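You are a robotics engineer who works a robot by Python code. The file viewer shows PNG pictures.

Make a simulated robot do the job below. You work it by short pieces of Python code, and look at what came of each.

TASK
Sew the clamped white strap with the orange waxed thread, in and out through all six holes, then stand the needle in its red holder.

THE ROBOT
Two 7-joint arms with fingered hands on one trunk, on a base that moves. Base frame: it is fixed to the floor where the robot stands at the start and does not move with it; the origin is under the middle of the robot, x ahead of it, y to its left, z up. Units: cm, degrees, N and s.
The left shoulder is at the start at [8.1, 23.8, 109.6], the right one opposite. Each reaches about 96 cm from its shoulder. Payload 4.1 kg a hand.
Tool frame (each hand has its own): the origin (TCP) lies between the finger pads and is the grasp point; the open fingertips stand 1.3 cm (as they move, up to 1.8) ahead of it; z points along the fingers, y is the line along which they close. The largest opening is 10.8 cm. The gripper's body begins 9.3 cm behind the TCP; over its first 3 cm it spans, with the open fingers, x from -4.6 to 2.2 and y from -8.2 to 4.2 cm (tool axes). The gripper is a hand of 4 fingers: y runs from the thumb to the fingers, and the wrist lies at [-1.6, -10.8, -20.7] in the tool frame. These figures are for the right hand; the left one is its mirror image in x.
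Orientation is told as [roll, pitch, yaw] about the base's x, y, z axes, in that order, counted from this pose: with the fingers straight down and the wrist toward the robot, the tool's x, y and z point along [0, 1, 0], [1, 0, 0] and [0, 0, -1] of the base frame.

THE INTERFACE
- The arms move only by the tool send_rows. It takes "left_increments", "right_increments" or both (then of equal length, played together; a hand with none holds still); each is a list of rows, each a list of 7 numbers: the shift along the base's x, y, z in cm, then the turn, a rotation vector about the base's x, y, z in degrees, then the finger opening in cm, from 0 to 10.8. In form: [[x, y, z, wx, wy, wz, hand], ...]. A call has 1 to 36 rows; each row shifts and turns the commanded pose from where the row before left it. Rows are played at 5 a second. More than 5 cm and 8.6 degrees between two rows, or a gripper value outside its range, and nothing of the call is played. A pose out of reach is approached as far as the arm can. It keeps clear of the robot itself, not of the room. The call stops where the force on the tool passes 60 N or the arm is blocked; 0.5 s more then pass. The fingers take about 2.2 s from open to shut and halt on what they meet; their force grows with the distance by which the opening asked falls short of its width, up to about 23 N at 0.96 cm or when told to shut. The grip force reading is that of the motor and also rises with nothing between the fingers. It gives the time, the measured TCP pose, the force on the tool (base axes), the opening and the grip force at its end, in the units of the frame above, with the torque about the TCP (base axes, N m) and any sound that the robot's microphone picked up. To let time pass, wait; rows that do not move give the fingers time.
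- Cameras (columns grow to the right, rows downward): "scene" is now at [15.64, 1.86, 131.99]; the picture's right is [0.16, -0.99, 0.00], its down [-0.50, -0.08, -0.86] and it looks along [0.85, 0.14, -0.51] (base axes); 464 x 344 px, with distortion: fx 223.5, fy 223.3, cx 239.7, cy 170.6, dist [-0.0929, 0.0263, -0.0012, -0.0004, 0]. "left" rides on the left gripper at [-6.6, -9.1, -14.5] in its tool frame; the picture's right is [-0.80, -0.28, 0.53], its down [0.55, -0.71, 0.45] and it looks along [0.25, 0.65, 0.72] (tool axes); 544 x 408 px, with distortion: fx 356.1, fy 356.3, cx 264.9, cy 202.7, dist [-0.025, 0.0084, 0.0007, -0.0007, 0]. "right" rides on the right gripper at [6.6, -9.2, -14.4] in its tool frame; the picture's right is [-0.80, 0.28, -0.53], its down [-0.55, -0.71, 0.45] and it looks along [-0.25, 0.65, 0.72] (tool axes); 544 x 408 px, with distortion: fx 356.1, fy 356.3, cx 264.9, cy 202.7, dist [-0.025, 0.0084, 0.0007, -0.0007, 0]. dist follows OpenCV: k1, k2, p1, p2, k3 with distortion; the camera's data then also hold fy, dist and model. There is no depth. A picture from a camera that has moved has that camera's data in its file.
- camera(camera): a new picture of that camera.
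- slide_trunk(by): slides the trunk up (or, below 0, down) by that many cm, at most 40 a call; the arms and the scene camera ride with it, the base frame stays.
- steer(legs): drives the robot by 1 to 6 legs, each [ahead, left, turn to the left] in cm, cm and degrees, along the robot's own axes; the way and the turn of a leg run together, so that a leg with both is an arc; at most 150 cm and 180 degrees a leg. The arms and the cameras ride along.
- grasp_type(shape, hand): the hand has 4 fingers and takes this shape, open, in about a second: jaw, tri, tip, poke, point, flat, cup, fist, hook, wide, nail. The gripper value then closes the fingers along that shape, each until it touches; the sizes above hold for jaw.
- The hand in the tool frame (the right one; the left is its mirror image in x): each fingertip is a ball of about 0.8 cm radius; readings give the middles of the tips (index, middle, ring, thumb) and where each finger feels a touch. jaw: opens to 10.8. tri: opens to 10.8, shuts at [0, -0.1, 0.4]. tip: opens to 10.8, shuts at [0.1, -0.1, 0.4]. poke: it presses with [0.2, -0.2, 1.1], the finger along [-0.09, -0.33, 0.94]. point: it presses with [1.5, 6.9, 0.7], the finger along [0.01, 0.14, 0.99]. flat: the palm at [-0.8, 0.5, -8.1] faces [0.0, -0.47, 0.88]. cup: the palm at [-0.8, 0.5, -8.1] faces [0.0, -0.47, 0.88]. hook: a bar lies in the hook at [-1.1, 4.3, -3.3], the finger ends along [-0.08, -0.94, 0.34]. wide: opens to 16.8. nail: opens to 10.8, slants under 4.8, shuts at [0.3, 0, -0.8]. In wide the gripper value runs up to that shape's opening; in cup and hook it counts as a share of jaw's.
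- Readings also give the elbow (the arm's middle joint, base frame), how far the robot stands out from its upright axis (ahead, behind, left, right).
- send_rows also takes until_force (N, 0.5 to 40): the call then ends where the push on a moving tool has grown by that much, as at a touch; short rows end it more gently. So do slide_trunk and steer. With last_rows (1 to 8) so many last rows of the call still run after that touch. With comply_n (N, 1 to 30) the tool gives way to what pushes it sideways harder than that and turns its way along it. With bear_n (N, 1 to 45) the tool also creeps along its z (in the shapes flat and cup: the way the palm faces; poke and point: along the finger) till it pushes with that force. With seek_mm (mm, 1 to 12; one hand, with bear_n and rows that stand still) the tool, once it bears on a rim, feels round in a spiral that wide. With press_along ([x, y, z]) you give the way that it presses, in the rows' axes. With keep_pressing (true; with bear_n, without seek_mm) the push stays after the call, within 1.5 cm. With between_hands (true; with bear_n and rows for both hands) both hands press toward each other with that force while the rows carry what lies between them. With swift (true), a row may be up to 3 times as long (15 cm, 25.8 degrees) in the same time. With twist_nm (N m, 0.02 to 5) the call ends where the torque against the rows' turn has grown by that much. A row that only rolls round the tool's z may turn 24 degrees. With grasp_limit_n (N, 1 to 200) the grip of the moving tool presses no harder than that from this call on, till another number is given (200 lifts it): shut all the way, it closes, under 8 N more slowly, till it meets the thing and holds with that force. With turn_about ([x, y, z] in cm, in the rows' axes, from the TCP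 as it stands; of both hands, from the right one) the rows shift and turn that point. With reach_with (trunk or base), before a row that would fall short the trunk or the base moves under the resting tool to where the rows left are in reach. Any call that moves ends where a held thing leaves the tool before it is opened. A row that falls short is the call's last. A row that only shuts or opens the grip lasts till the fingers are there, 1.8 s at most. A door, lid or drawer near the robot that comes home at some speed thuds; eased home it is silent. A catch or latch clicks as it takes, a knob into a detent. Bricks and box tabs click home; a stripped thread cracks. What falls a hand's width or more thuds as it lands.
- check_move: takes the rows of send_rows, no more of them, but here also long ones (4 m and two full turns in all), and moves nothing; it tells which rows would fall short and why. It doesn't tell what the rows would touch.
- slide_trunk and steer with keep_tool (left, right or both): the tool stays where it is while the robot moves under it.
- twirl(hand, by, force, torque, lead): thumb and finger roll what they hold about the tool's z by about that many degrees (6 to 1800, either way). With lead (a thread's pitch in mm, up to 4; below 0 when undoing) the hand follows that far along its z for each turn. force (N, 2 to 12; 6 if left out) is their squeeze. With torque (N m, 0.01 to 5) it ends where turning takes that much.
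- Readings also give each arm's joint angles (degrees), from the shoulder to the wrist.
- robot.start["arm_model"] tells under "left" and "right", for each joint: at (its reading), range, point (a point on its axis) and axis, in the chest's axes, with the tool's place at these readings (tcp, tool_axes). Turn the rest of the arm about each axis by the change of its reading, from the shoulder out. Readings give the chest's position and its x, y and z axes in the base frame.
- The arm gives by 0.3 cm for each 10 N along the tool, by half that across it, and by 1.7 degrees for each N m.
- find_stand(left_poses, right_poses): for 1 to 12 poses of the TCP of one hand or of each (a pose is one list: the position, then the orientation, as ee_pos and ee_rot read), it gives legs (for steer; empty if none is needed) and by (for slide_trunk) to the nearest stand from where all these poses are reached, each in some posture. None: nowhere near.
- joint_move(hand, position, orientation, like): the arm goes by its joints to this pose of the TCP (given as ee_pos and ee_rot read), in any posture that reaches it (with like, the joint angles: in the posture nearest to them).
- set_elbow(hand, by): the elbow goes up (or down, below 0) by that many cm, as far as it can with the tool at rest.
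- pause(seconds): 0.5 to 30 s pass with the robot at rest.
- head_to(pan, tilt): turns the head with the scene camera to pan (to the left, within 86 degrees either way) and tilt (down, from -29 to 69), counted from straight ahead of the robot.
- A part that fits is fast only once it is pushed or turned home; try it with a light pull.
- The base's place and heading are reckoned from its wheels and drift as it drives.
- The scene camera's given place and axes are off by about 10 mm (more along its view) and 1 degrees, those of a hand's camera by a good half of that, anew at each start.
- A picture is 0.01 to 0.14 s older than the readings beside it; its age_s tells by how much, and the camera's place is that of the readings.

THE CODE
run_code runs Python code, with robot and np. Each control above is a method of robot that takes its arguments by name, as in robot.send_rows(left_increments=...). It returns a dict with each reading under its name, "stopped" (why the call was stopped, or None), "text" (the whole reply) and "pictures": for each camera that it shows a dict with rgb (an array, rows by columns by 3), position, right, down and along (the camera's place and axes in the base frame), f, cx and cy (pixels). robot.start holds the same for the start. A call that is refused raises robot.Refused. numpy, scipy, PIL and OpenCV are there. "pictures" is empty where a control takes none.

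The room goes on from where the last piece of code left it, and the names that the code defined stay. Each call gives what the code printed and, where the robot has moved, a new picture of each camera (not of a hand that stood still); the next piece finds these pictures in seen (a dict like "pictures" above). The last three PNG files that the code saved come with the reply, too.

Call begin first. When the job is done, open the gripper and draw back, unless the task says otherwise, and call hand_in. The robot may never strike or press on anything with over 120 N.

Request:
begin()

```text
The code runs in /workdir/runs/start0.
time: 0.0
left_ee_pos: [50.65, 44.54, 112.33]
left_ee_rot: [-0.1, 0.1, 0.0]
left_wrist_force: [0.5, -0.6, 0.6]
left_torque: [0.01, 0.01, -0.04]
left_gripper_width: 10.76
left_gripper_force: 0.0
left_shape: jaw
left_fingertips: [[-0.91, 6.08, 0.43], [1.05, 6.18, 0.39], [2.77, 6.2, -0.05], [0.65, -6.05, 0.19]]
left_joint angles: [29.7, 90.8, 10.4, 124.5, 89.0, -93.1, 42.6]
left_elbow: [15.97, 61.24, 113.57]
right_ee_pos: [55.31, -8.82, 109.81]
right_ee_rot: [-0.1, 0.1, 0.0]
right_wrist_force: [-1.1, -0.4, 0.3]
right_torque: [0.01, -0.01, 0.02]
right_gripper_width: 10.76
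right_gripper_force: 0.1
right_shape: jaw
right_fingertips: [[0.92, 6.1, 0.48], [-0.98, 6.15, 0.4], [-2.83, 6.21, 0.02], [-0.69, -6.16, 0.11]]
right_joint angles: [94.4, 55.1, -52.4, 108.1, -104.4, 99.4, -110.1]
right_elbow: [40.71, -42.66, 122.17]
trunk travel left (down, up): [-60.0, 34.0]
robot x, y, heading: [0.65, -0.04, -0.2]
stands out: [63.7, 28.9, 68.8, 49.7]
chest position: [0.34, 0.22, 109.28]
chest axes: [[1.0, 0.0, -0.0035], [0.0, 1.0, -0.0012], [0.0035, 0.0012, 1.0]]
head pan, tilt: [9.5, 30.6]
at 0 s; pictures: scene, right, left
```

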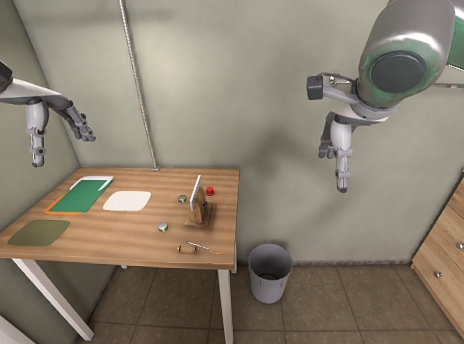

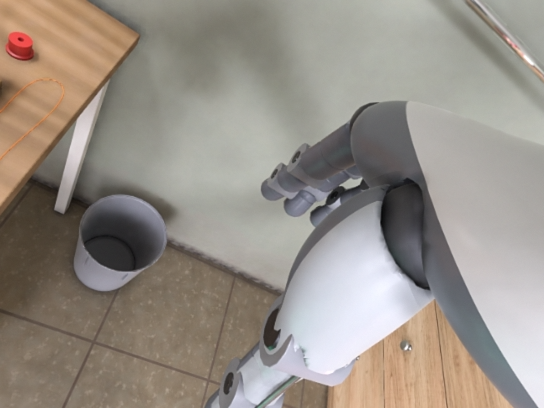

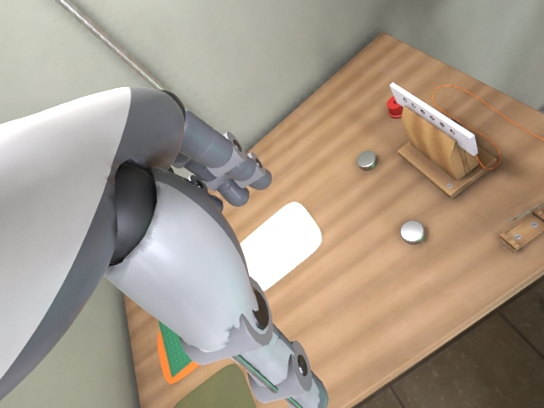

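```python
import cv2, json
from PIL import Image
s=robot.start
print(s.keys())
for k,v in s['pictures'].items():
    print(k,{a:(b if a!='rgb' else b.shape) for a,b in v.items()})
print(s['arm_model'])
def zoom(pic,x0,y0,x1,y1,sc=4,name='z.png'):
    im=pic['rgb'] if isinstance(pic,dict) else pic
    c=im[y0:y1,x0:x1]
    c=cv2.resize(c,None,fx=sc,fy=sc,interpolation=cv2.INTER_CUBIC)
    Image.fromarray(c).save(name)
zoom(s['pictures']['scene'],140,155,260,275,7,'a.png')
zoom(s['pictures']['left'],344,60,544,270,5,'b.png')
```

```text
dict_keys(['stopped', 'text', 'time', 'left_ee_pos', 'left_ee_rot', 'left_wrist_force', 'left_torque', 'left_gripper_width', 'left_gripper_force', 'left_shape', 'left_fingertips', 'left_joint angles', 'left_elbow', 'right_ee_pos', 'right_ee_rot', 'right_wrist_force', 'right_torque', 'right_gripper_width', 'right_gripper_force', 'right_shape', 'right_fingertips', 'right_joint angles', 'right_elbow', 'trunk travel left (down, up)', 'robot x, y, heading', 'stands out', 'chest position', 'chest axes', 'head pan, tilt', 'pictures', 'arm_model'])
scene {'position': array([ 15.64,   1.86, 131.99]), 'right': array([ 1.646e-01, -9.864e-01,  6.000e-04]), 'down': array([-0.5043, -0.0847, -0.8593]), 'along': array([ 0.8477,  0.1411, -0.5114]), 'f': 223.5, 'cx': 239.7, 'cy': 170.6, 'fy': 223.3, 'dist': array([-0.0929,  0.0263, -0.0012, -0.0004,  0.    ]), 'model': 'radial', 'age_s': 0.043, 'rgb': (344, 464, 3)}
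right {'position': array([ 46.39,  -2.26, 124.11]), 'right': array([ 0.2833, -0.7973,  0.5329]), 'down': array([-0.7067, -0.5491, -0.4461]), 'along': array([ 0.6483, -0.2502, -0.7191]), 'f': 356.1, 'cx': 264.9, 'cy': 202.7, 'fy': 356.3, 'dist': array([-0.025 ,  0.0084,  0.0007, -0.0007,  0.    ]), 'model': 'radial', 'age_s': 0.051, 'rgb': (408, 544, 3)}
left {'position': array([ 41.47,  38.17, 126.98]), 'right': array([-0.2852, -0.798 , -0.5309]), 'down': array([-0.7063,  0.5494, -0.4465]), 'along': array([ 0.648 ,  0.2477, -0.7203]), 'f': 356.1, 'cx': 264.9, 'cy': 202.7, 'fy': 356.3, 'dist': array([-0.025 ,  0.0084,  0.0007, -0.0007,  0.    ]), 'model': 'radial', 'age_s': 0.018, 'rgb': (408, 544, 3)}
{'left': {'at': [29.74, 90.77, 10.37, 124.53, 89.02, -93.11, 42.61], 'range': [[-66.0, 170.0], [-23.0, 147.0], [-147.0, 147.0], [2.0, 144.0], [-164.0, 164.0], [-115.0, 115.0], [-172.0, 172.0]], 'point': [[6.62, 16.43, 0.07], [7.7, 23.7, 0.36], [9.31, 35.06, 0.94], [15.48, 61.12, 4.28], [23.04, 56.29, 10.69], [38.94, 45.9, 24.31], [42.27, 45.91, 19.93]], 'axis': [[0.001, -0.955, -0.2967], [0.8666, -0.1472, 0.4768], [-0.14, -0.9888, -0.0508], [0.6271, -0.0489, -0.7774], [-0.5519, 0.6764, -0.4877], [-0.5389, -0.7356, -0.4104], [-0.6055, -0.0005, 0.7958]], 'slides': [False, False, False, False, False, False, False], 'tcp': [49.86, 44.3, 3.66], 'tool_axes': [[0.0001, 1.0, 0.0007], [1.0, -0.0001, 0.0046], [0.0046, 0.0007, -1.0]]}, 'right': {'at': [94.44, 55.05, -52.44, 108.15, -104.4, 99.44, -110.11], 'range': [[-66.0, 170.0], [-23.0, 147.0], [-147.0, 147.0], [2.0, 144.0], [-164.0, 164.0], [-115.0, 115.0], [-172.0, 172.0]], 'point': [[6.62, -16.7, 0.03], [8.78, -23.37, 2.27], [17.81, -29.9, 5.05], [40.26, -42.66, 12.9], [44.84, -33.81, 17.61], [43.79, -10.77, 21.47], [47.12, -10.77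, 17.1]], 'axis': [[-0.001, -0.9557, 0.2943], [0.0807, -0.2935, -0.9526], [0.7862, -0.5686, 0.2418], [-0.4374, -0.2358, 0.8678], [0.1699, 0.926, 0.3372], [-0.7466, 0.3443, -0.5693], [0.6067, 0.001, -0.795]], 'slides': [False, False, False, False, False, False, False], 'tcp': [54.74, -9.13, 0.84], 'tool_axes': [[-0.0002, 1.0, 0.0012], [1.0, 0.0002, 0.0061], [0.0061, 0.0012, -1.0]]}}
at 0 s; pictures: a.png, b.png
```

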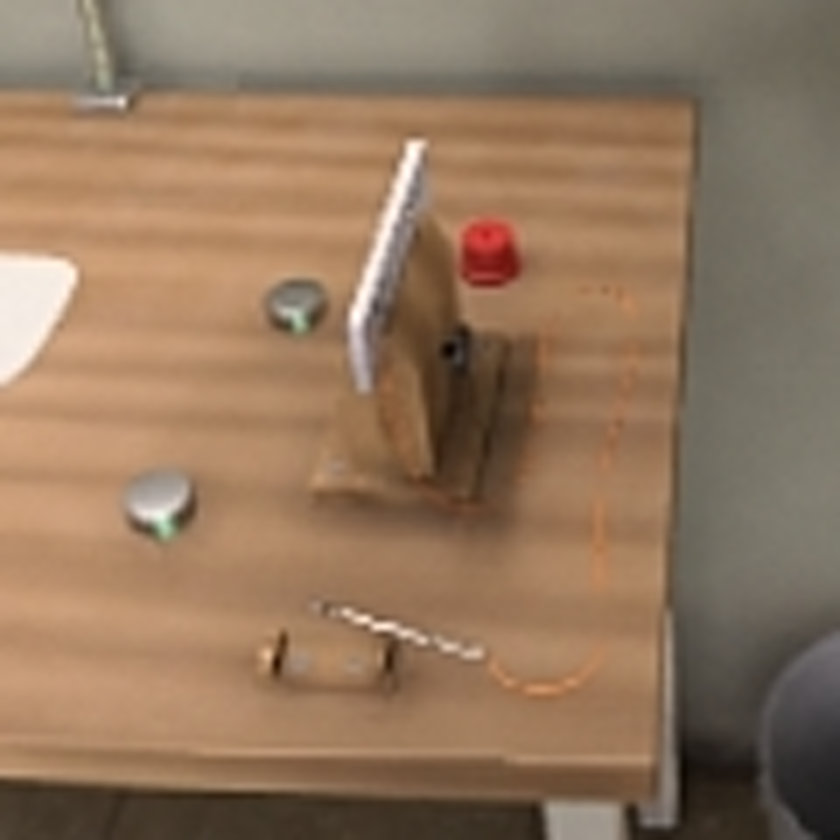

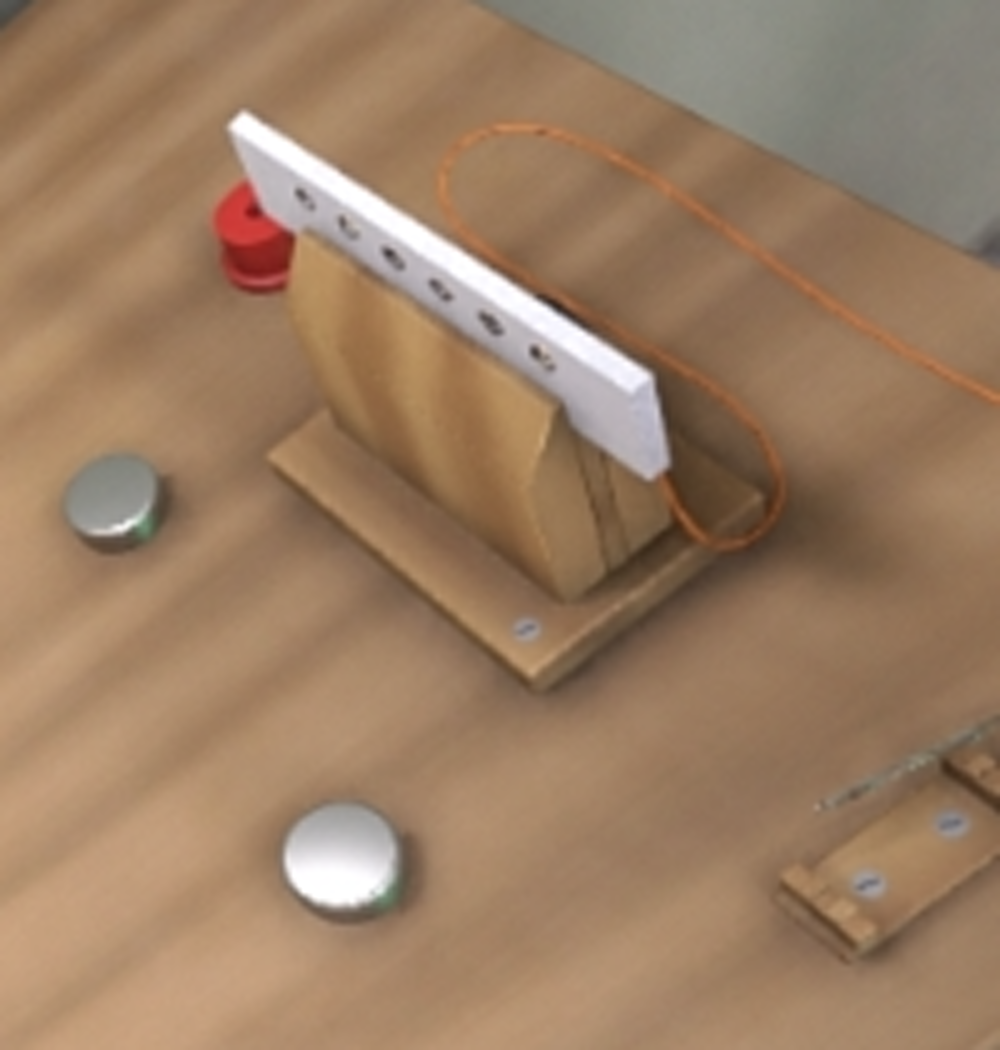

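```python
from scipy.spatial.transform import Rotation as Rot
def K_of(p): return np.array([[p['f'],0,p['cx']],[0,p.get('fy',p['f']),p['cy']],[0,0,1]])
def Rc_of(p): return np.stack([p['right'],p['down'],p['along']],1)
def ray(p,uv):
    u=cv2.undistortPoints(np.array([[uv]],float),K_of(p),np.array(p['dist'],float))[0,0]
    d=Rc_of(p)@np.array([u[0],u[1],1.]); return np.array(p['position'],float),d/np.linalg.norm(d)
def proj(p,X):
    X=np.atleast_2d(np.array(X,float)); Xc=(X-p['position'])@Rc_of(p)
    uv,_=cv2.projectPoints(Xc,np.zeros(3),np.zeros(3),K_of(p),np.array(p['dist'],float))
    return uv[:,0].squeeze()
def tri(*obs):
    A=np.zeros((3,3));b=np.zeros(3);rs=[]
    for p,uv in obs:
        o,d=ray(p,uv);M=np.eye(3)-np.outer(d,d);A+=M;b+=M@o;rs.append((o,M))
    X=np.linalg.solve(A,b)
    return X,[round(float(np.linalg.norm(M@(X-o))),2) for o,M in rs]
def onz(p,uv,z):
    o,d=ray(p,uv);return o+d*(z-o[2])/d[2]
np.set_printoptions(precision=2,suppress=True,linewidth=160)
S=s['pictures']['scene'];L=s['pictures']['left'];Rr=s['pictures']['right']
def sa(x,y):return (140+(x+.5)/7-.5,155+(y+.5)/7-.5)
def lb(x,y):return (344+(x+.5)/5-.5,60+(y+.5)/5-.5)
print('strap far top',tri((S,sa(416,143)),(L,lb(238,118))))
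print('strap near top',tri((S,sa(358,322)),(L,lb(643,381))))
print('holder',tri((S,sa(488,235)),(L,lb(255,210)),(Rr,(20,39))))
print('weight',tri((S,sa(160,492)),(L,lb(341,855))))
print('weight2',tri((S,sa(295,298)),(L,lb(113,495))))
print('needle tip',tri((S,sa(312,603)),(L,lb(818,806))))
print('base corner',tri((S,sa(312,487)),(L,lb(540,680))))
print('table corner',tri((S,sa(695,100)),(L,(383,33)),(Rr,(139,36))))
for uv in [(236,264),(0,252),(239,169)]: print(onz(S,uv,75))
```

```text
strap far top (array([79.8 , 27.27, 89.95]), [0.04, 0.04])
strap near top (array([65.74, 25.3 , 89.62]), [0.05, 0.05])
holder (array([85.91, 26.03, 79.9 ]), [0.23, 0.13, 0.31])
weight (array([64.86, 36.26, 78.58]), [0.14, 0.14])
weight2 (array([79.84, 35.36, 79.03]), [0.05, 0.05])
needle tip (array([59.4 , 26.37, 78.86]), [0.12, 0.12])
base corner (array([66.39, 29.17, 78.61]), [0.04, 0.04])
table corner (array([105.91,  17.48,  77.68]), [0.67, 0.22, 0.61])
[56.58  9.76 75.  ]
[45.98 85.71 75.  ]
[111.61  18.19  75.  ]
at 0 s; pictures: none, as the robot has not moved
```

```python
ims=[]
for pan,tilt in [(60,35),(10,60),(-50,35)]:
    r=robot.head_to(pan=pan,tilt=tilt)
    p=robot.camera(camera='scene')['pictures']['scene']
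    ims.append(p['rgb'])
Image.fromarray(np.hstack(ims)).save('a.png')
print(r['text'])
r=robot.head_to(pan=15,tilt=38)
```

```text
time: 4.9
left_ee_pos: [50.62, 44.51, 112.31]
left_ee_rot: [-0.2, 0.2, 0.0]
left_wrist_force: [-0.3, -0.2, -0.3]
left_torque: [-0.02, -0.02, 0.02]
left_gripper_width: 10.76
left_gripper_force: 0.1
left_shape: jaw
left_fingertips: [[-0.91, 6.08, 0.43], [1.05, 6.18, 0.39], [2.77, 6.2, -0.05], [0.65, -6.05, 0.19]]
left_joint angles: [29.7, 90.8, 10.4, 124.5, 89.1, -93.1, 42.7]
left_elbow: [15.97, 61.24, 113.57]
right_ee_pos: [55.35, -8.82, 109.83]
right_ee_rot: [-0.1, 0.1, 0.0]
right_wrist_force: [0.6, 0.2, -0.4]
right_torque: [0.02, 0.03, -0.01]
right_gripper_width: 10.76
right_gripper_force: 0.0
right_shape: jaw
right_fingertips: [[0.92, 6.1, 0.48], [-0.98, 6.15, 0.4], [-2.83, 6.21, 0.02], [-0.69, -6.16, 0.11]]
right_joint angles: [94.5, 55.0, -52.5, 108.0, -104.4, 99.5, -110.2]
right_elbow: [40.71, -42.66, 122.17]
trunk travel left (down, up): [-60.0, 34.0]
robot x, y, heading: [0.65, -0.04, -0.2]
stands out: [63.7, 28.9, 68.8, 49.7]
chest position: [0.34, 0.21, 109.28]
chest axes: [[1.0, 0.0, -0.0035], [0.0, 1.0, -0.0012], [0.0035, 0.0012, 1.0]]
head pan, tilt: [-50.1, 35.1]
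at 7 s; pictures: scene, a.png
```

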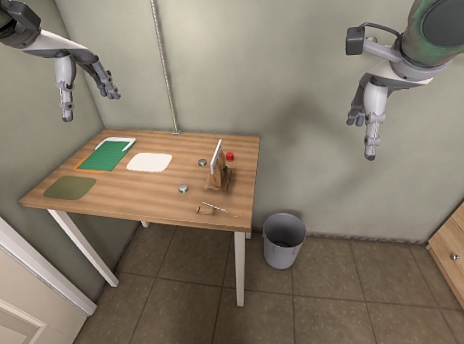

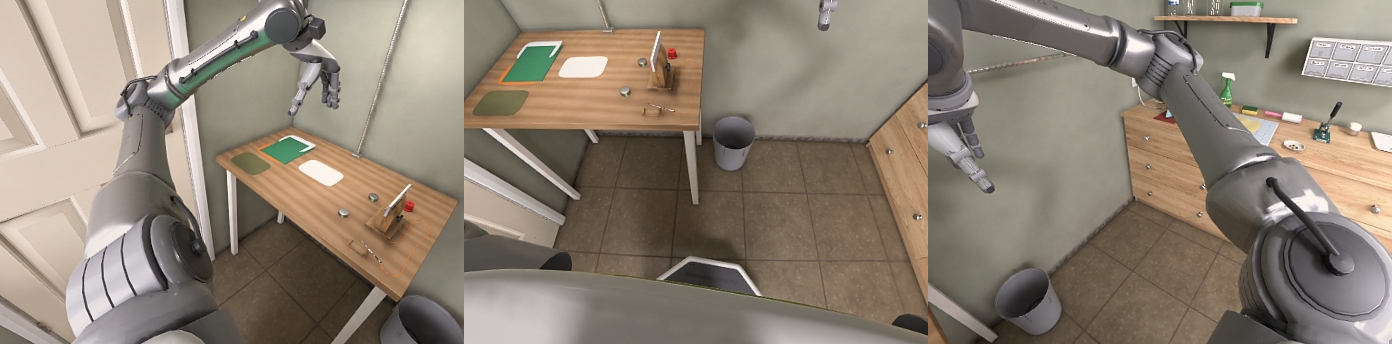

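```python
p=seen['scene']
for uv in [(96,305),(138,226),(72,343),(240,305),(428,245),(300,236)]: print(uv,onz(p,uv,0))
for uv in [(20,203),(250,228),(260,136),(104,129)]: print(uv,onz(p,uv,77.3))
```

```text
(96, 305) [37.77 91.16  0.  ]
(138, 226) [ 92.35 100.22   0.  ]
(72, 343) [19.56 89.95  0.  ]
(240, 305) [60.36 14.58  0.  ]
(428, 245) [ 127.64 -102.8     0.  ]
(300, 236) [114.58 -14.21   0.  ]
(20, 203) [43.   88.72 77.3 ]
(250, 228) [54.84 10.2  77.3 ]
(260, 136) [108.71  17.58  77.3 ]
(104, 129) [95.9  98.29 77.3 ]
at 7 s; pictures: none, as the robot has not moved
```

```python
R0=np.array([[0,1,0],[1,0,0],[0,0,-1.]]).T
def rpy2R(r): return Rot.from_euler('xyz',r,degrees=True).as_matrix()@R0
def R2rpy(R): return Rot.from_matrix(R@R0.T).as_euler('xyz',degrees=True)
def rv(v): return Rot.from_rotvec(np.array(v,float),degrees=True).as_matrix()
ST={'r':r}
G={'left':10.8,'right':10.8}
def upd(r):
    ST['r']=r; return r
def pose(h,r=None):
    r=r or ST['r']; return np.array(r[h+'_ee_pos'],float),rpy2R(r[h+'_ee_rot'])
def mkrows(h,p=None,R=None,g=None,step=3.,astep=7.,n=None,start=None):
    p0,Rr0=start or pose(h)
    p=p0 if p is None else np.array(p,float); R=Rr0 if R is None else R
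    w=Rot.from_matrix(R@Rr0.T).as_rotvec(degrees=True); d=p-p0
    if n is None: n=max(1,int(np.ceil(np.linalg.norm(d)/step)),int(np.ceil(np.linalg.norm(w)/astep)))
    g=G[h] if g is None else g
    return [list(map(float,list(d/n)+list(w/n)+[g])) for i in range(n)]
def brief(r=None,hs=('left','right')):
    r=r or ST['r']
    print('t',r['time'],'stopped:',r['stopped'])
    for h in hs:
        print(' ',h,r[h+'_ee_pos'],r[h+'_ee_rot'],'F',r[h+'_wrist_force'],'w',r[h+'_gripper_width'],'gf',r[h+'_gripper_force'],'q',r[h+'_joint angles'],'el',r[h+'_elbow'])
def send(h,rows,**kw):
    for i in range(0,len(rows),36):
        r=upd(robot.send_rows(**{h+'_increments':rows[i:i+36]},**kw))
        G[h]=rows[min(len(rows),i+36)-1][6]
        if r['stopped']: print('STOPPED',r['stopped']); break
    return r
def move(h,p=None,R=None,g=None,step=3.,astep=7.,n=None,**kw):
    return send(h,mkrows(h,p,R,g,step,astep,n),**kw)
def snap(c):
    r=robot.camera(camera=c); return r['pictures'][c]
r=upd(robot.slide_trunk(by=10)); brief()
r=move('left',[45,22,118]); brief()
r=upd(robot.set_elbow(hand='left',by=-12)); brief(); print(r['text'])
```

```text
t 8.4 stopped: None
  left [50.67, 44.62, 122.4] [-0.1, 0.3, 0.0] F [-0.4, -0.3, -0.2] w 10.76 gf 0.1 q [30.3, 90.9, 10.1, 124.2, 89.4, -93.3, 42.5] el [15.95, 61.26, 123.09]
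  right [55.43, -8.87, 119.77] [-0.1, 0.1, 0.0] F [-0.2, 0.2, 0.6] w 10.76 gf 0.0 q [94.7, 55.1, -52.3, 107.9, -104.1, 99.7, -110.3] el [40.44, -42.29, 132.02]
t 13.2 stopped: None
  left [45.33, 23.43, 118.54] [-0.1, 0.2, 0.0] F [0.7, 0.3, -0.2] w 10.76 gf 0.1 q [-57.9, 125.0, 88.7, 144.5, 87.4, -74.3, 82.3] el [17.59, 55.08, 138.5]
  right [55.4, -8.89, 119.82] [-0.1, 0.1, 0.0] F [-0.2, 0.5, -0.3] w 10.76 gf 0.0 q [94.4, 55.0, -52.5, 108.1, -104.4, 99.5, -110.1] el [40.48, -42.56, 132.48]
t 13.7 stopped: None
  left [45.35, 23.44, 118.53] [0.0, 0.2, 0.0] F [0.8, -0.1, -0.6] w 10.76 gf 0.1 q [-57.9, 125.0, 88.7, 144.4, 87.4, -74.3, 82.3] el [17.59, 55.08, 138.5]
  right [55.41, -8.88, 119.81] [-0.1, 0.1, 0.0] F [-0.1, 0.4, -0.2] w 10.76 gf 0.0 q [94.4, 55.0, -52.5, 108.1, -104.4, 99.5, -110.1] el [40.48, -42.56, 132.48]
time: 13.7
left_ee_pos: [45.35, 23.44, 118.53]
left_ee_rot: [0.0, 0.2, 0.0]
left_wrist_force: [0.8, -0.1, -0.6]
left_torque: [0.0, 0.01, -0.01]
left_gripper_width: 10.76
left_gripper_force: 0.1
left_shape: jaw
left_fingertips: [[-0.91, 6.08, 0.43], [1.05, 6.18, 0.39], [2.77, 6.2, -0.05], [0.65, -6.05, 0.19]]
left_joint angles: [-57.9, 125.0, 88.7, 144.4, 87.4, -74.3, 82.3]
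left_elbow: [17.59, 55.08, 138.5]
left hand out of reach, approached as far as the arm can: row 1
right_ee_pos: [55.41, -8.88, 119.81]
right_ee_rot: [-0.1, 0.1, 0.0]
right_wrist_force: [-0.1, 0.4, -0.2]
right_torque: [-0.01, 0.0, 0.05]
right_gripper_width: 10.76
right_gripper_force: 0.0
right_shape: jaw
right_fingertips: [[0.92, 6.1, 0.48], [-0.98, 6.15, 0.4], [-2.83, 6.21, 0.02], [-0.69, -6.16, 0.11]]
right_joint angles: [94.4, 55.0, -52.5, 108.1, -104.4, 99.5, -110.1]
right_elbow: [40.48, -42.56, 132.48]
trunk travel left (down, up): [-70.0, 24.0]
robot x, y, heading: [0.65, -0.04, -0.2]
stands out: [63.7, 28.9, 62.9, 49.7]
chest position: [0.39, 0.17, 119.3]
chest axes: [[1.0, 0.0, -0.0034], [0.0, 1.0, -0.0007], [0.0034, 0.0007, 1.0]]
head pan, tilt: [14.9, 38.1]
at 14 s; pictures: scene, right, left
```

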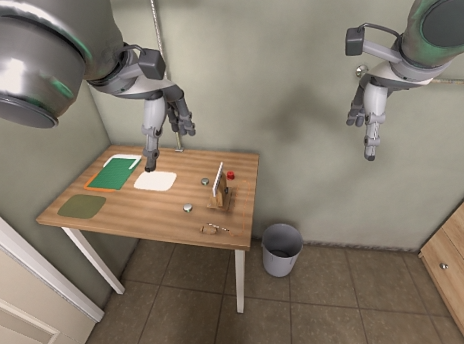

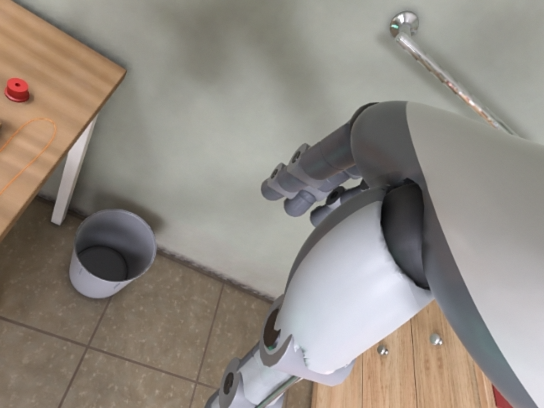

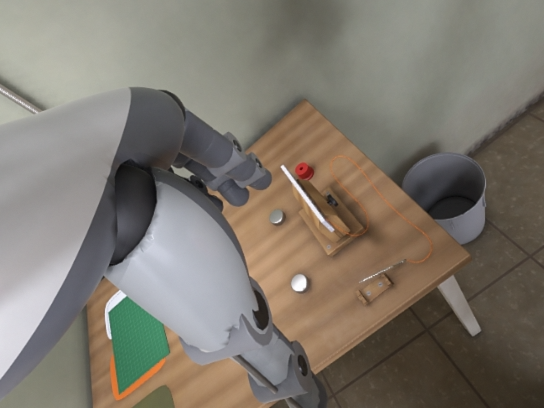

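```python
AM=robot.start['arm_model']
def fk(h,q,full=False):
    m=AM[h]; R=np.eye(3); t=np.zeros(3); pts=[];axs=[]
    for i in range(7):
        a=np.array(m['axis'][i]);a=a/np.linalg.norm(a);c=np.array(m['point'][i])
        pts.append(R@c+t);axs.append(R@a)
        Ri=rv(a*(q[i]-m['at'][i])); t=R@(c-Ri@c)+t; R=R@Ri
    p=R@np.array(m['tcp'])+t; Rt=R@np.array(m['tool_axes']).T
    return (p,Rt,np.array(pts),np.array(axs)) if full else (p,Rt)
def chest(r=None):
    r=r or ST['r']; return np.array(r['chest position']),np.array(r['chest axes']).T
for h in ['left','right']:
    p,R,pts,ax=fk(h,ST['r'][h+'_joint angles'],True);c,Rc=chest()
    print(Rc@p+c,R2rpy(Rc@R),ST['r'][h+'_ee_pos'],pts@Rc.T+c)
def ik(h,p,R,q0,it=60,wn=0.05,qpref=None):
    q=np.array(q0,float);rg=np.array(AM[h]['range']);mid=rg.mean(1);hw=(rg[:,1]-rg[:,0])/2
    for k in range(it):
        pp,RR,pts,ax=fk(h,q,True)
        e=np.r_[p-pp,20*Rot.from_matrix(R@RR.T).as_rotvec()]
        J=np.vstack([np.cross(ax,pp-pts).T,20*ax.T])
        Ji=J.T@np.linalg.inv(J@J.T+1.0*np.eye(6))
        x=(q-mid)/hw
        z=-wn*(x**5)*3 if k<it-8 else np.zeros(7)
        dq=Ji@e+(np.eye(7)-Ji@J)@z
        dq*=min(1,0.3/max(1e-9,np.abs(dq).max()))
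        q=np.clip(q+np.degrees(dq),rg[:,0],rg[:,1])
    pp,RR,pts,ax=fk(h,q,True)
    err=np.linalg.norm(np.r_[p-pp,20*Rot.from_matrix(R@RR.T).as_rotvec()])
    return q,err,np.min(np.minimum(q-rg[:,0],rg[:,1]-q)),pts
L2=seen['left'];S2=seen['scene']
zoom(L2,265,130,475,320,5,'a.png')
```

```text
[ 44.98  23.46 118.63] [-0.07  0.07 -0.  ] [45.35, 23.44, 118.53] [[  7.01  16.6  119.34]
 [  5.17  23.66 120.31]
 [  8.15  33.55 125.33]
 [ 17.68  55.26 138.23]
 [ 23.05  45.64 138.54]
 [ 34.18  25.1  139.33]
 [ 37.48  25.1  134.94]]
[ 55.14  -8.97 119.88] [-0.04 -0.04 -0.05] [55.41, -8.88, 119.81] [[  7.01 -16.53 119.32]
 [  9.18 -23.2  121.56]
 [ 18.22 -29.72 124.3 ]
 [ 40.72 -42.46 132.06]
 [ 45.32 -33.61 136.74]
 [ 44.3  -10.56 140.57]
 [ 47.61 -10.57 136.19]]
at 14 s; pictures: a.png
```

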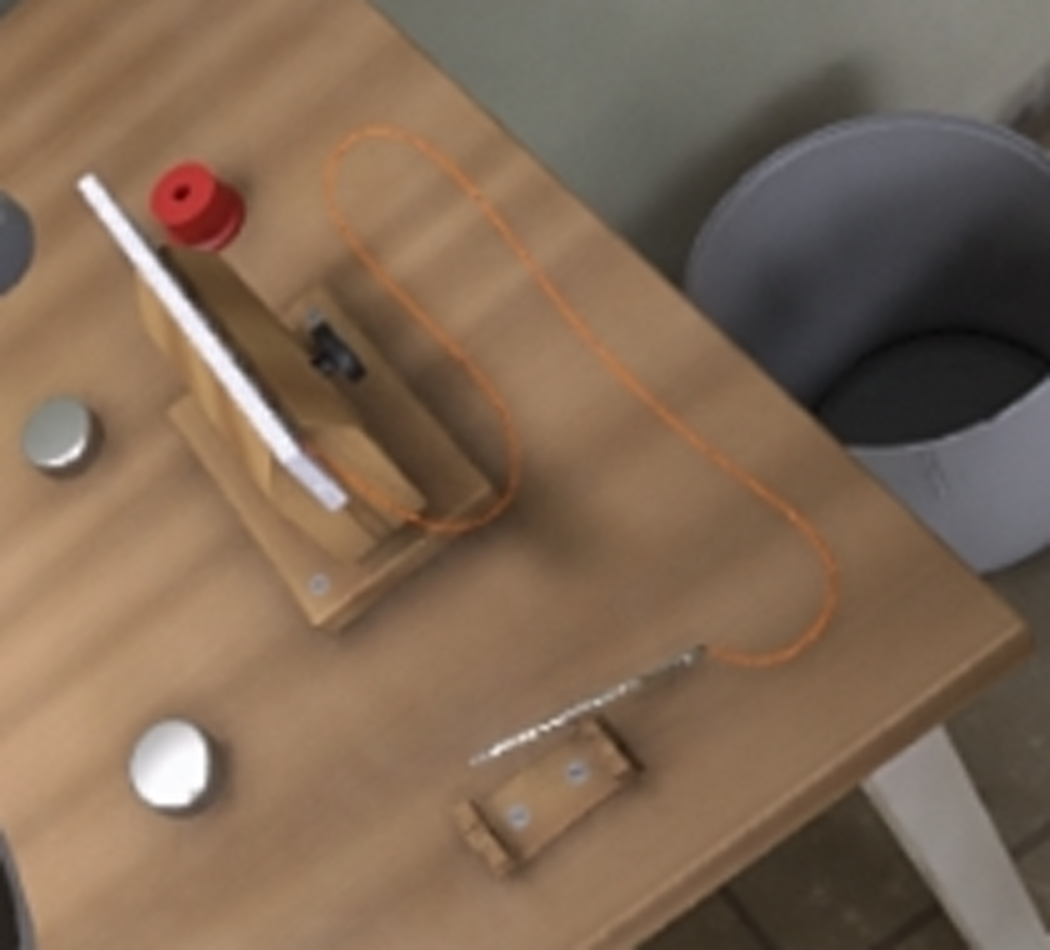

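```python
import time
t0=time.time()
rng=np.random.default_rng(0)
def allik(h,p,R,n=10):
    out=[]
    rg=np.array(AM[h]['range'])
    for i in range(n):
        q0=rg[:,0]+(rg[:,1]-rg[:,0])*(0.15+0.7*rng.random(7))
        q,e,m,pts=ik(h,p,R,q0,50)
        if e<0.2: out.append((round(m),q.round(),pts[3].round()))
    out.sort(key=lambda a:-a[0]); return out
for d,H in [(50,125),(50,140),(60,125),(60,140)]:
    for yaw,pit in [(0,0),(0,-35),(90,0),(180,0)]:
        R=rv([0,0,yaw])@rv([0,pit,0])@R0
        o=allik('right',np.array([d,-3,88.5-H]),R,6)
        print(d,H,yaw,pit,o[:2])
print(time.time()-t0)
```

```text
50 125 0 0 [(19, array([  67.,   37.,  -77.,  117., -145.,   89.,  -85.]), array([ 43., -37.,  -9.]))]
50 125 0 -35 [(27, array([ 20.,  24., -73., 117., -45., -86.,  81.]), array([ 22., -36., -33.])), (22, array([ -9.,  -1., -44., 114., -56., -53.,  48.]), array([  3., -21., -38.]))]
50 125 90 0 [(26, array([ 35.,  32., -43., 118.,  66., -78., -21.]), array([ 31., -40., -25.])), (25, array([ 38.,  36., -48., 119.,  68., -73., -19.]), array([ 33., -42., -23.]))]
50 125 180 0 [(32, array([  82.,   27., -102.,   70.,  -53.,   83.,   48.]), array([ 47., -28.,  -3.])), (29, array([ 79.,  27., -97.,  69., -57.,  86.,  50.]), array([ 46., -29.,  -4.]))]
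50 140 0 0 [(33, array([ 33.,  27., -79., 107.,  -1., -82.,  89.]), array([ 29., -37., -29.])), (33, array([ 29.,  26., -75., 106.,  -3., -82.,  84.]), array([ 27., -36., -31.]))]
50 140 0 -35 [(38, array([  2.,  15., -58.,  91., -66., -56.,  91.]), array([ 10., -31., -38.])), (35, array([ 24.,  25., -87.,  93., -48., -80., 108.]), array([ 24., -36., -32.]))]
50 140 90 0 [(30, array([ 17.,  10., -29., 100.,  47., -85., -50.]), array([ 21., -28., -35.])), (28, array([ 16.,   8., -27., 100.,  45., -87., -51.]), array([ 20., -27., -36.]))]
50 140 180 0 [(40, array([  73.,   17., -100.,   72.,  119.,  -75., -122.]), array([ 45., -24., -10.])), (36, array([  70.,   16., -108.,   50.,  -55.,   79.,   36.]), array([ 44., -24., -13.]))]
60 125 0 0 [(34, array([  93.,   33., -106.,   98., -130.,   59.,  -76.]), array([ 46., -30.,   5.])), (31, array([ 66.,  37., -89., 113.,  28., -80., 101.]), array([ 43., -38., -10.]))]
60 125 0 -35 [(30, array([ 42.,  31., -83., 108., -28., -85.,  99.]), array([ 34., -38., -24.])), (10, array([ 105.,    4., -135.,  107., -154.,   87.,  -20.]), array([ 45., -11.,   7.]))]
60 125 90 0 [(48, array([ 62.,  39., -72.,  75., -74.,  52., 124.]), array([ 41., -40., -11.])), (45, array([ 55.,  38., -59.,  99.,  83., -60., -29.]), array([ 39., -40., -15.]))]
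60 125 180 0 [(18, array([  82.,   16., -103.,   37.,  -50.,   97.,   31.]), array([ 46., -22.,  -5.])), (14, array([ 78.,  16., -92.,  36., -61., 101.,  32.]), array([ 46., -22.,  -7.]))]
60 140 0 0 [(44, array([ 46.,  27., -84.,  93.,  11., -71.,  93.]), array([ 36., -35., -23.])), (27, array([ 19.,   4., -41.,  87., -12., -73.,  49.]), array([ 22., -24., -35.]))]
60 140 0 -35 [(33, array([ 10.,  10., -50.,  79., -62., -48.,  90.]), array([ 16., -28., -37.])), (26, array([  4.,   3., -39.,  78., -69., -38.,  84.]), array([ 12., -24., -38.]))]
60 140 90 0 [(56, array([ 59.,  33., -83.,  82.,  94., -37., -42.]), array([ 41., -36., -15.])), (56, array([ 59.,  33., -84.,  82.,  94., -37., -42.]), array([ 41., -36., -15.]))]
60 140 180 0 []
3.2464685440063477
at 14 s; pictures: none, as the robot has not moved
```

```python
r=upd(robot.slide_trunk(by=17)); brief()
c,Rc=chest()
print(allik('left',np.array([52,24,-32.]),R0,14))
print(allik('right',np.array([52,-24,-32.]),R0,14))
print(allik('left',np.array([52,3,-48.]),rv([0,0,180])@R0,14))
```

```text
t 16.2 stopped: None
  left [45.32, 23.46, 135.58] [0.0, 0.2, 0.0] F [0.5, 0.2, 0.8] w 10.76 gf 0.1 q [-59.3, 125.0, 90.9, 144.2, 87.9, -75.2, 82.0] el [17.74, 55.14, 154.94]
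  right [55.49, -8.75, 136.61] [-0.1, 0.1, 0.0] F [-0.2, 0.1, 0.1] w 10.76 gf 0.1 q [94.6, 55.0, -52.2, 107.9, -104.3, 99.8, -110.3] el [40.57, -42.38, 148.9]
[(19, array([  76.,   73.,  -90.,  125., -137.,   61.,  -94.]), array([32., 53.,  5.])), (19, array([  59.,   72.,  -69.,  125., -136.,   67., -104.]), array([30., 55., -1.])), (10, array([  14.,   29.,  -23.,  134.,   14., -101.,   40.]), array([ 19.,  41., -32.])), (8, array([ 19.,  47., -35., 136.,  21., -93.,  58.]), array([ 21.,  50., -25.])), (7, array([ 25.,  56., -44., 137.,  23., -87.,  68.]), array([ 23.,  53., -19.])), (7, array([ 60.,  74., -92., 137.,  22., -68.,  98.]), array([29., 56., -1.])), (7, array([ 25.,  56., -45., 137.,  24., -87.,  68.]), array([ 23.,  53., -19.])), (6, array([ 44.,  70., -72., 138.,  24., -74.,  87.]), array([27., 56., -7.])), (6, array([ 55.,  73., -85., 138.,  23., -70.,  95.]), array([28., 56., -3.])), (0, array([115., -23., 144., 124., -41., -64., -96.]), array([37., -2.,  6.]))]
[(19, array([  62.,   72.,  -72.,  125., -136.,   67., -102.]), array([ 30., -55.,  -0.])), (19, array([  37.,   65.,  -41.,  125., -138.,   78., -119.]), array([ 26., -56., -11.])), (19, array([  53.,   71.,  -62.,  125., -136.,   70., -107.]), array([ 29., -56.,  -4.])), (8, array([ 19.,  46., -35., 136.,  21., -93.,  57.]), array([ 21., -49., -25.])), (8, array([  13.,    2.,   -7.,  131.,   -3., -107.,    9.]), array([ 19., -25., -37.])), (8, array([ 22.,  51., -40., 136.,  22., -90.,  63.]), array([ 22., -51., -22.])), (8, array([  13.,    7.,  -10.,  132.,    0., -107.,   15.]), array([ 19., -28., -36.])), (8, array([  14.,   -1.,   -4.,  131.,   -5., -107.,    6.]), array([ 19., -23., -36.])), (7, array([ 28.,  59., -49., 137.,  24., -85.,  72.]), array([ 24., -54., -17.])), (0, array([115.,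 -23., 144., 124., -41., -64., -96.]), array([37.,  2.,  7.]))]
[(29, array([ 70.,  18., -97.,  49., -63.,  86.,  38.]), array([ 44.,  25., -12.])), (26, array([ 67.,  18., -90.,  49., -69.,  89.,  39.]), array([ 44.,  25., -14.])), (20, array([ 62.,  17., -79.,  48., -81.,  95.,  41.]), array([ 43.,  25., -16.])), (20, array([ 62.,  17., -79.,  48., -80.,  95.,  41.]), array([ 43.,  25., -16.])), (20, array([ 62.,  17., -78.,  48., -82.,  95.,  41.]), array([ 43.,  25., -16.]))]
at 16 s; pictures: scene, right, left
```

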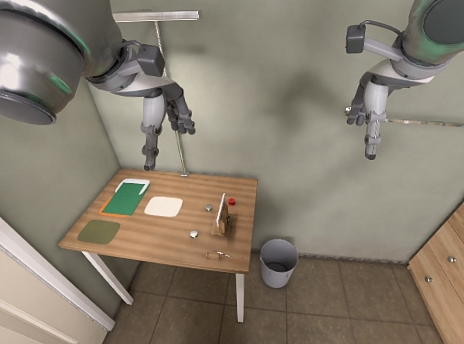

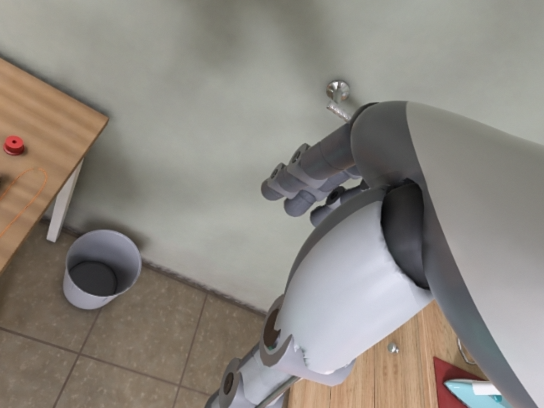

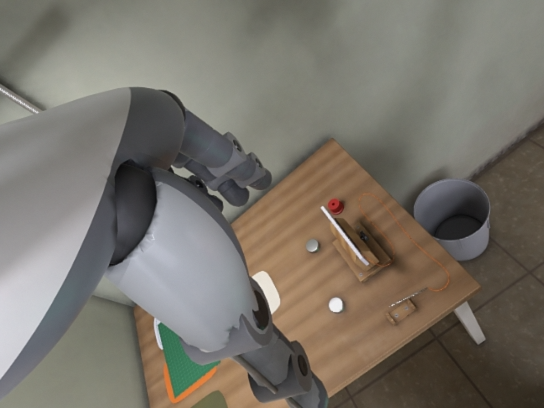

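```python
r=upd(robot.joint_move(hand='right',position=[58,-17,104],orientation=[0,0,0],like=[35,35,-60,120,10,-85,70])); brief()
r=upd(robot.joint_move(hand='left',position=[58,17,104],orientation=[0,0,0],like=[35,35,-60,120,10,-85,70])); brief()
print(r['stands out'])
```

```text
t 21.5 stopped: None
  left [45.31, 23.46, 135.63] [0.0, 0.2, 0.0] F [-0.5, -0.2, -0.1] w 10.76 gf 0.0 q [-59.7, 125.0, 90.6, 144.4, 87.2, -74.8, 82.2] el [17.94, 55.28, 155.04]
  right [58.07, -16.97, 104.05] [0.2, 0.0, 0.1] F [-0.3, -0.6, 0.7] w 10.76 gf 0.0 q [34.0, 43.2, -48.3, 126.6, 21.6, -91.8, 67.0] el [29.95, -46.2, 114.06]
t 25.7 stopped: None
  left [57.97, 16.87, 104.08] [0.0, -0.1, 0.2] F [-0.2, 0.2, 0.2] w 10.78 gf 0.1 q [34.8, 43.9, -49.6, 126.9, 21.6, -92.0, 68.3] el [30.26, 46.62, 114.62]
  right [58.07, -17.02, 104.03] [0.2, 0.0, 0.1] F [-0.4, 0.6, 0.5] w 10.76 gf 0.1 q [34.3, 43.7, -48.8, 126.8, 21.8, -91.6, 67.6] el [29.68, -46.12, 114.49]
[66.2, 28.9, 54.3, 54.3]
at 26 s; pictures: scene, right, left
```

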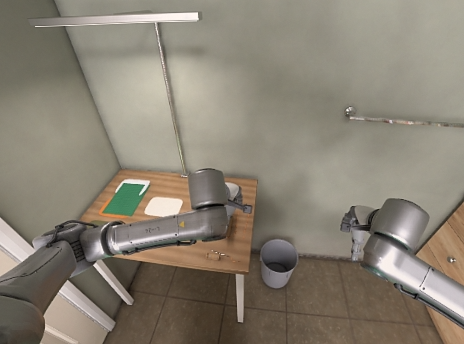

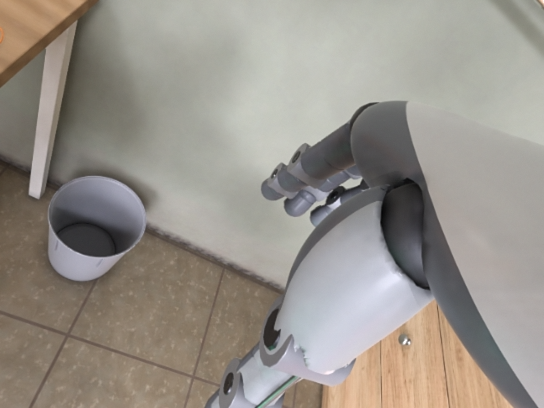

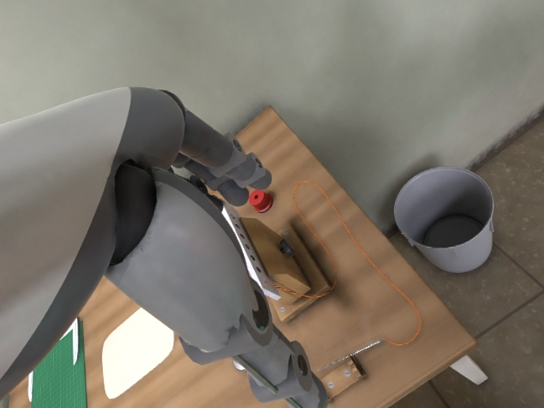

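```python
Sa=seen['scene']
r=upd(robot.steer(legs=[[0,0,8.4],[21,15.7,0]])); brief(); print(r['robot x, y, heading'],r['chest position'])
r=upd(robot.head_to(pan=25,tilt=15))
Sb=snap('scene'); Image.fromarray(np.hstack([Sa['rgb'],Sb['rgb']])).save('a.png')
r=upd(robot.head_to(pan=0,tilt=55))
```

```text
t 28.8 stopped: None
  left [74.04, 44.72, 103.98] [0.1, -0.1, 8.5] F [-0.9, 0.3, -0.9] w 10.78 gf 0.0 q [34.8, 43.9, -49.5, 126.9, 21.7, -91.8, 68.3] el [42.2, 69.65, 114.74]
  right [79.09, 11.14, 104.07] [0.1, 0.1, 8.5] F [-0.6, -0.1, -0.3] w 10.76 gf 0.0 q [34.3, 43.7, -48.8, 126.9, 21.8, -91.6, 67.6] el [55.53, -22.0, 114.48]
[19.33, 19.52, 8.4] [19.71, 19.57, 136.3]
at 32 s; pictures: scene, right, left, a.png
```

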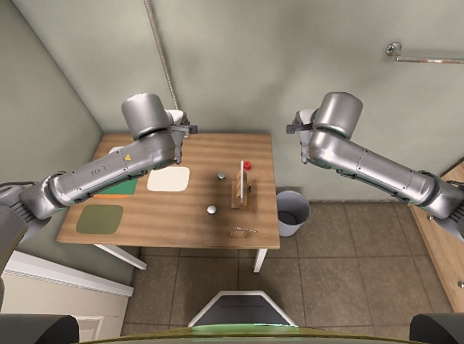

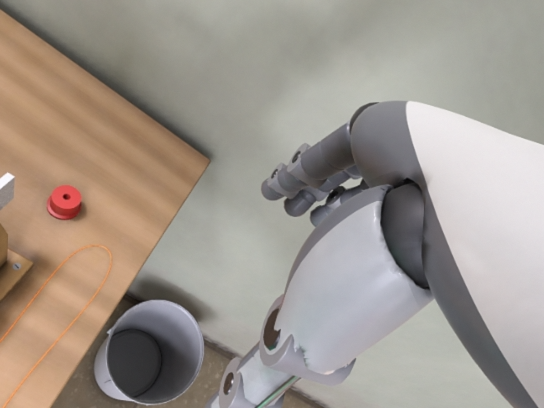

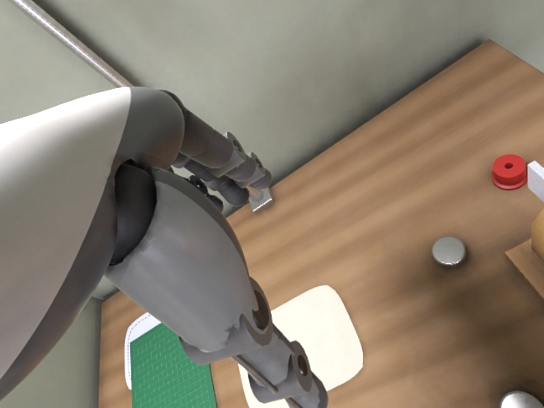

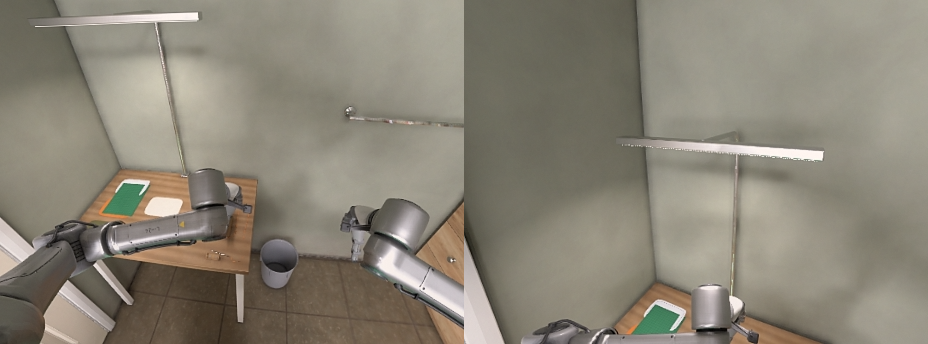

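```python
WO=np.array([19.33,19.52,0]);WR=rv([0,0,8.4])
def toB(p): return WR@np.array(p,float)+WO
def toW(p): return (np.array(p,float)-WO)@WR
def poseW(h,r=None):
    p,R=pose(h,r); return toW(p),WR.T@R
def picW(p):
    q=dict(p); q['position']=toW(p['position'])
    for k in ['right','down','along']: q[k]=np.array(p[k])@WR
    return q
def snapW(c): return picW(snap(c))
def mv(h,p=None,R=None,g=None,**kw):
    return move(h,None if p is None else toB(p),None if R is None else WR@R,g,**kw)
def bw(hs=('left','right')):
    r=ST['r'];print('t',r['time'],'stopped:',r['stopped'])
    for h in hs:
        p,R=poseW(h);print(' ',h,p,R2rpy(R),'F',np.array(r[h+'_wrist_force'])@WR,'w',r[h+'_gripper_width'],'gf',r[h+'_gripper_force'],'q',r[h+'_joint angles'],'el',toW(r[h+'_elbow']))
    ex=[l for l in r['text'].split('\n') if not any(l.startswith(k) for k in ['time','left_','right_','trunk travel','robot x','stands out','chest ','head pan'])]
    if ex: print('  >>',ex)
print('lamp R',toW(tri((Sa,(198,17)),(Sb,(823-464,156)))[0]),'lamp L',toW(tri((Sa,(31,23)),(Sb,(617-464,140)))[0]))
r=upd(robot.grasp_type(shape='tip',hand='left'))
r=upd(robot.grasp_type(shape='tri',hand='right'))
r=upd(robot.send_rows(left_increments=[[0]*6+[0.5]],right_increments=[[0]*6+[0.5]]));G['left']=G['right']=0.5
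print(r['text'])
```

```text
lamp R [ 56.8    1.49 154.64] lamp L [ 59.7   52.03 154.25]
time: 36.2
left_ee_pos: [74.04, 44.7, 103.97]
left_ee_rot: [0.1, -0.1, 8.5]
left_wrist_force: [0.0, -0.3, -0.9]
left_mean force: [-0.05, 0.13, 0.1]
left_torque: [0.0, 0.0, 0.0]
left_gripper_width: 0.68
left_gripper_force: 0.2
left_shape: tip
left_fingertips: [[-0.07, 0.96, 0.46], [0.97, -0.4, -5.0], [2.64, -0.84, -6.0], [-0.16, -1.08, 0.32]]
left_joint angles: [34.8, 43.9, -49.5, 126.8, 21.7, -91.8, 68.3]
left_elbow: [42.2, 69.65, 114.74]
right_ee_pos: [79.09, 11.1, 104.05]
right_ee_rot: [0.1, 0.1, 8.5]
right_wrist_force: [-0.5, -0.1, -0.7]
right_mean force: [0.0, -0.2, 0.16]
right_torque: [0.01, -0.01, -0.01]
right_gripper_width: 0.5
right_gripper_force: 0.1
right_shape: tri
right_fingertips: [[0.91, 0.9, 0.38], [-0.97, 0.96, 0.35], [-2.77, -0.74, -6.03], [0.14, -0.95, 0.34]]
right_joint angles: [34.3, 43.7, -48.8, 126.8, 21.8, -91.6, 67.6]
right_elbow: [55.53, -22.0, 114.48]
left joints allow a turn about the tool's z of: [250.0, -30.0]
right joints allow a turn about the tool's z of: [30.0, -250.0]
trunk travel left (down, up): [-87.1, 6.9]
robot x, y, heading: [19.32, 19.51, 8.4]
stands out: [63.5, 28.9, 54.3, 54.3]
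chest position: [19.69, 19.55, 136.3]
chest axes: [[0.9893, 0.1456, -0.0037], [-0.1456, 0.9893, 0.0], [0.0036, 0.0005, 1.0]]
head pan, tilt: [0.0, 55.1]
at 36 s; pictures: scene, right, left
```

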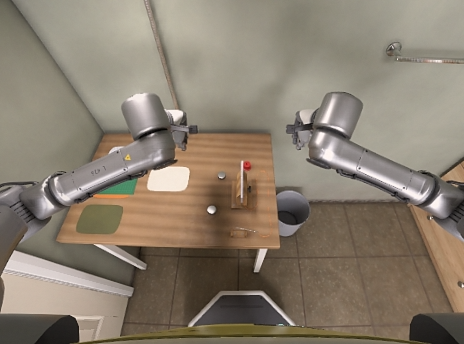

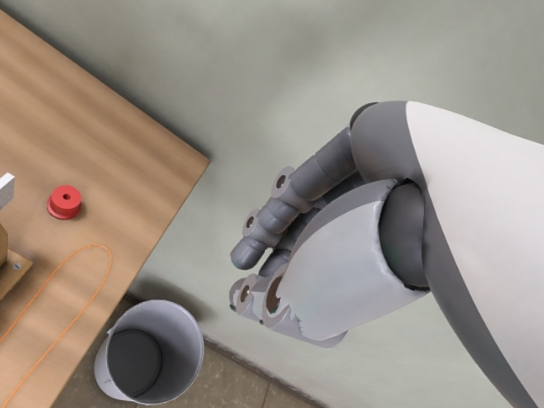

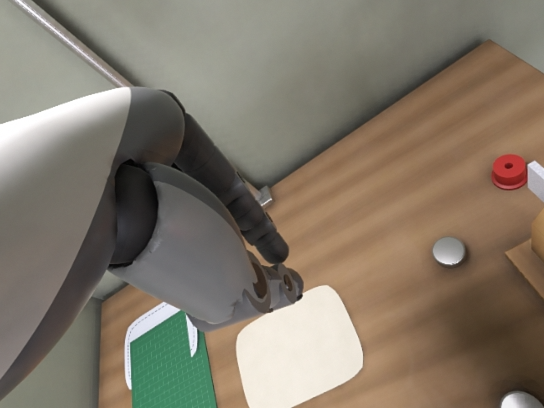

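```python
r=upd(robot.grasp_type(shape='tip',hand='right')); r=move('right',g=0.5)
CAM={}
for h in ['left','right']:
    p=snap(h);pp,R=pose(h)
    CAM[h]=dict(t=R.T@(p['position']-pp),R=R.T@Rc_of(p),pic={k:v for k,v in p.items() if k!='rgb'})
    print(h,CAM[h]['t'],CAM[h]['R'])
def vcam(h,p,R):
    q=dict(CAM[h]['pic']);q['position']=p+R@CAM[h]['t'];M=R@CAM[h]['R'];q['right'],q['down'],q['along']=M.T;return q
def lookpos(h,R,X,uv,dist):
    o,d=ray(vcam(h,np.zeros(3),R),uv); return np.array(X)-o-d*dist
def ori(yaw=0,pitch=0,roll=0):
    # pitch>0: fingers swing toward tool +y (forward); roll>0: fingers swing toward +y of yawed frame
    return rv([0,0,yaw])@rv([roll,0,0])@rv([0,-pitch,0])@R0
def qcheck(h,p,R,q0=None):
    c,Rc=chest(); q0=ST['r'][h+'_joint angles'] if q0 is None else q0
    q,e,m,pts=ik(h,Rc.T@(toB(p)-c),Rc.T@WR@R,q0); return q.round(),round(e,2),round(m),toW(Rc@pts[3]+c)
for yaw,pit in [(70,30),(90,30),(50,30),(90,45)]:
    R=ori(yaw,pit);p=lookpos('right',R,[53,-1.5,88],(130,230),23);print(p,vcam('right',p,R)['position'],qcheck('right',p,R))
```

```text
left [ -6.43  -8.93 -14.5 ] [[-0.8   0.55  0.25]
 [-0.28 -0.71  0.65]
 [ 0.53  0.45  0.72]]
right [  6.44  -9.15 -14.35] [[-0.8  -0.55 -0.25]
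 [ 0.28 -0.71  0.65]
 [-0.53  0.45  0.72]]
[57.85 -7.76 92.62] [ 46.63 -19.74 100.48] (array([ 48.,  53., -89., 100.,  37.,  10.,  20.]), np.float64(0.0), 44, array([ 33.12, -49.31, 121.92]))
[59.7  -5.72 92.62] [ 53.25 -20.82 100.48] (array([  61.,   44., -104.,   75.,   12.,   39.,   46.]), np.float64(0.0), 43, array([ 39.6 , -42.89, 124.49]))
[55.42 -9.04 92.62] [ 40.78 -16.46 100.48] (array([ 20.,  47., -59., 108.,   3., -13.,  41.]), np.float64(0.0), 36, array([ 20.99, -49.36, 110.75]))
[59.7  -6.77 91.38] [ 53.25 -23.39  95.06] (array([ 49.,  39., -92.,  61.,  10.,  57.,  43.]), np.float64(0.0), 55, array([ 36.23, -41.83, 117.24]))
at 40 s; pictures: scene
```

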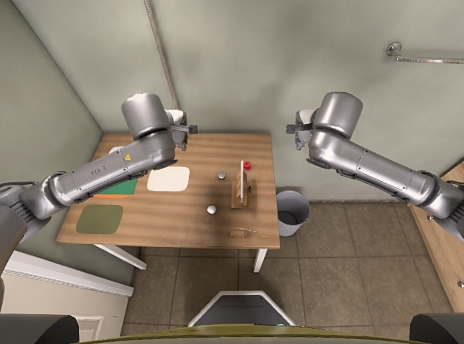

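```python
VR=[]
def shot(h):
    p=snapW(h); p['tcp']=poseW(h); p['q']=ST['r'][h+'_joint angles']; return p
for yaw,pit in [(50,30),(90,42)]:
    R=ori(yaw,pit);p=lookpos('right',R,[53,-1.5,88],(130,230),23)
    mv('right',p,R,step=2.5); bw(['right']); VR.append(shot('right'))
zoom(VR[0],0,60,300,408,3,'a.png');zoom(VR[1],0,60,300,408,3,'b.png')
```

```text
t 42.8 stopped: None
  right [55.48 -8.98 92.46] [  0.2 -30.2  49.8] F [-0.04  0.41 -0.4 ] w 0.46 gf 0.0 q [18.7, 46.3, -57.8, 108.6, 5.2, -13.9, 37.5] el [ 20.32 -48.99 110.29]
  >> ["right joints allow a turn about the tool's z of: [90.0, -290.0]"]
t 44.6 stopped: None
  right [59.7  -6.6  91.65] [ -0.4 -42.2  90.4] F [ 0.54  0.22 -0.3 ] w 0.46 gf 0.0 q [52.2, 41.3, -96.0, 66.1, 12.6, 53.0, 41.0] el [ 36.82 -42.47 119.32]
  >> ["right joints allow a turn about the tool's z of: [220.0, -250.0]"]
at 45 s; pictures: scene, right, a.png, b.png
```

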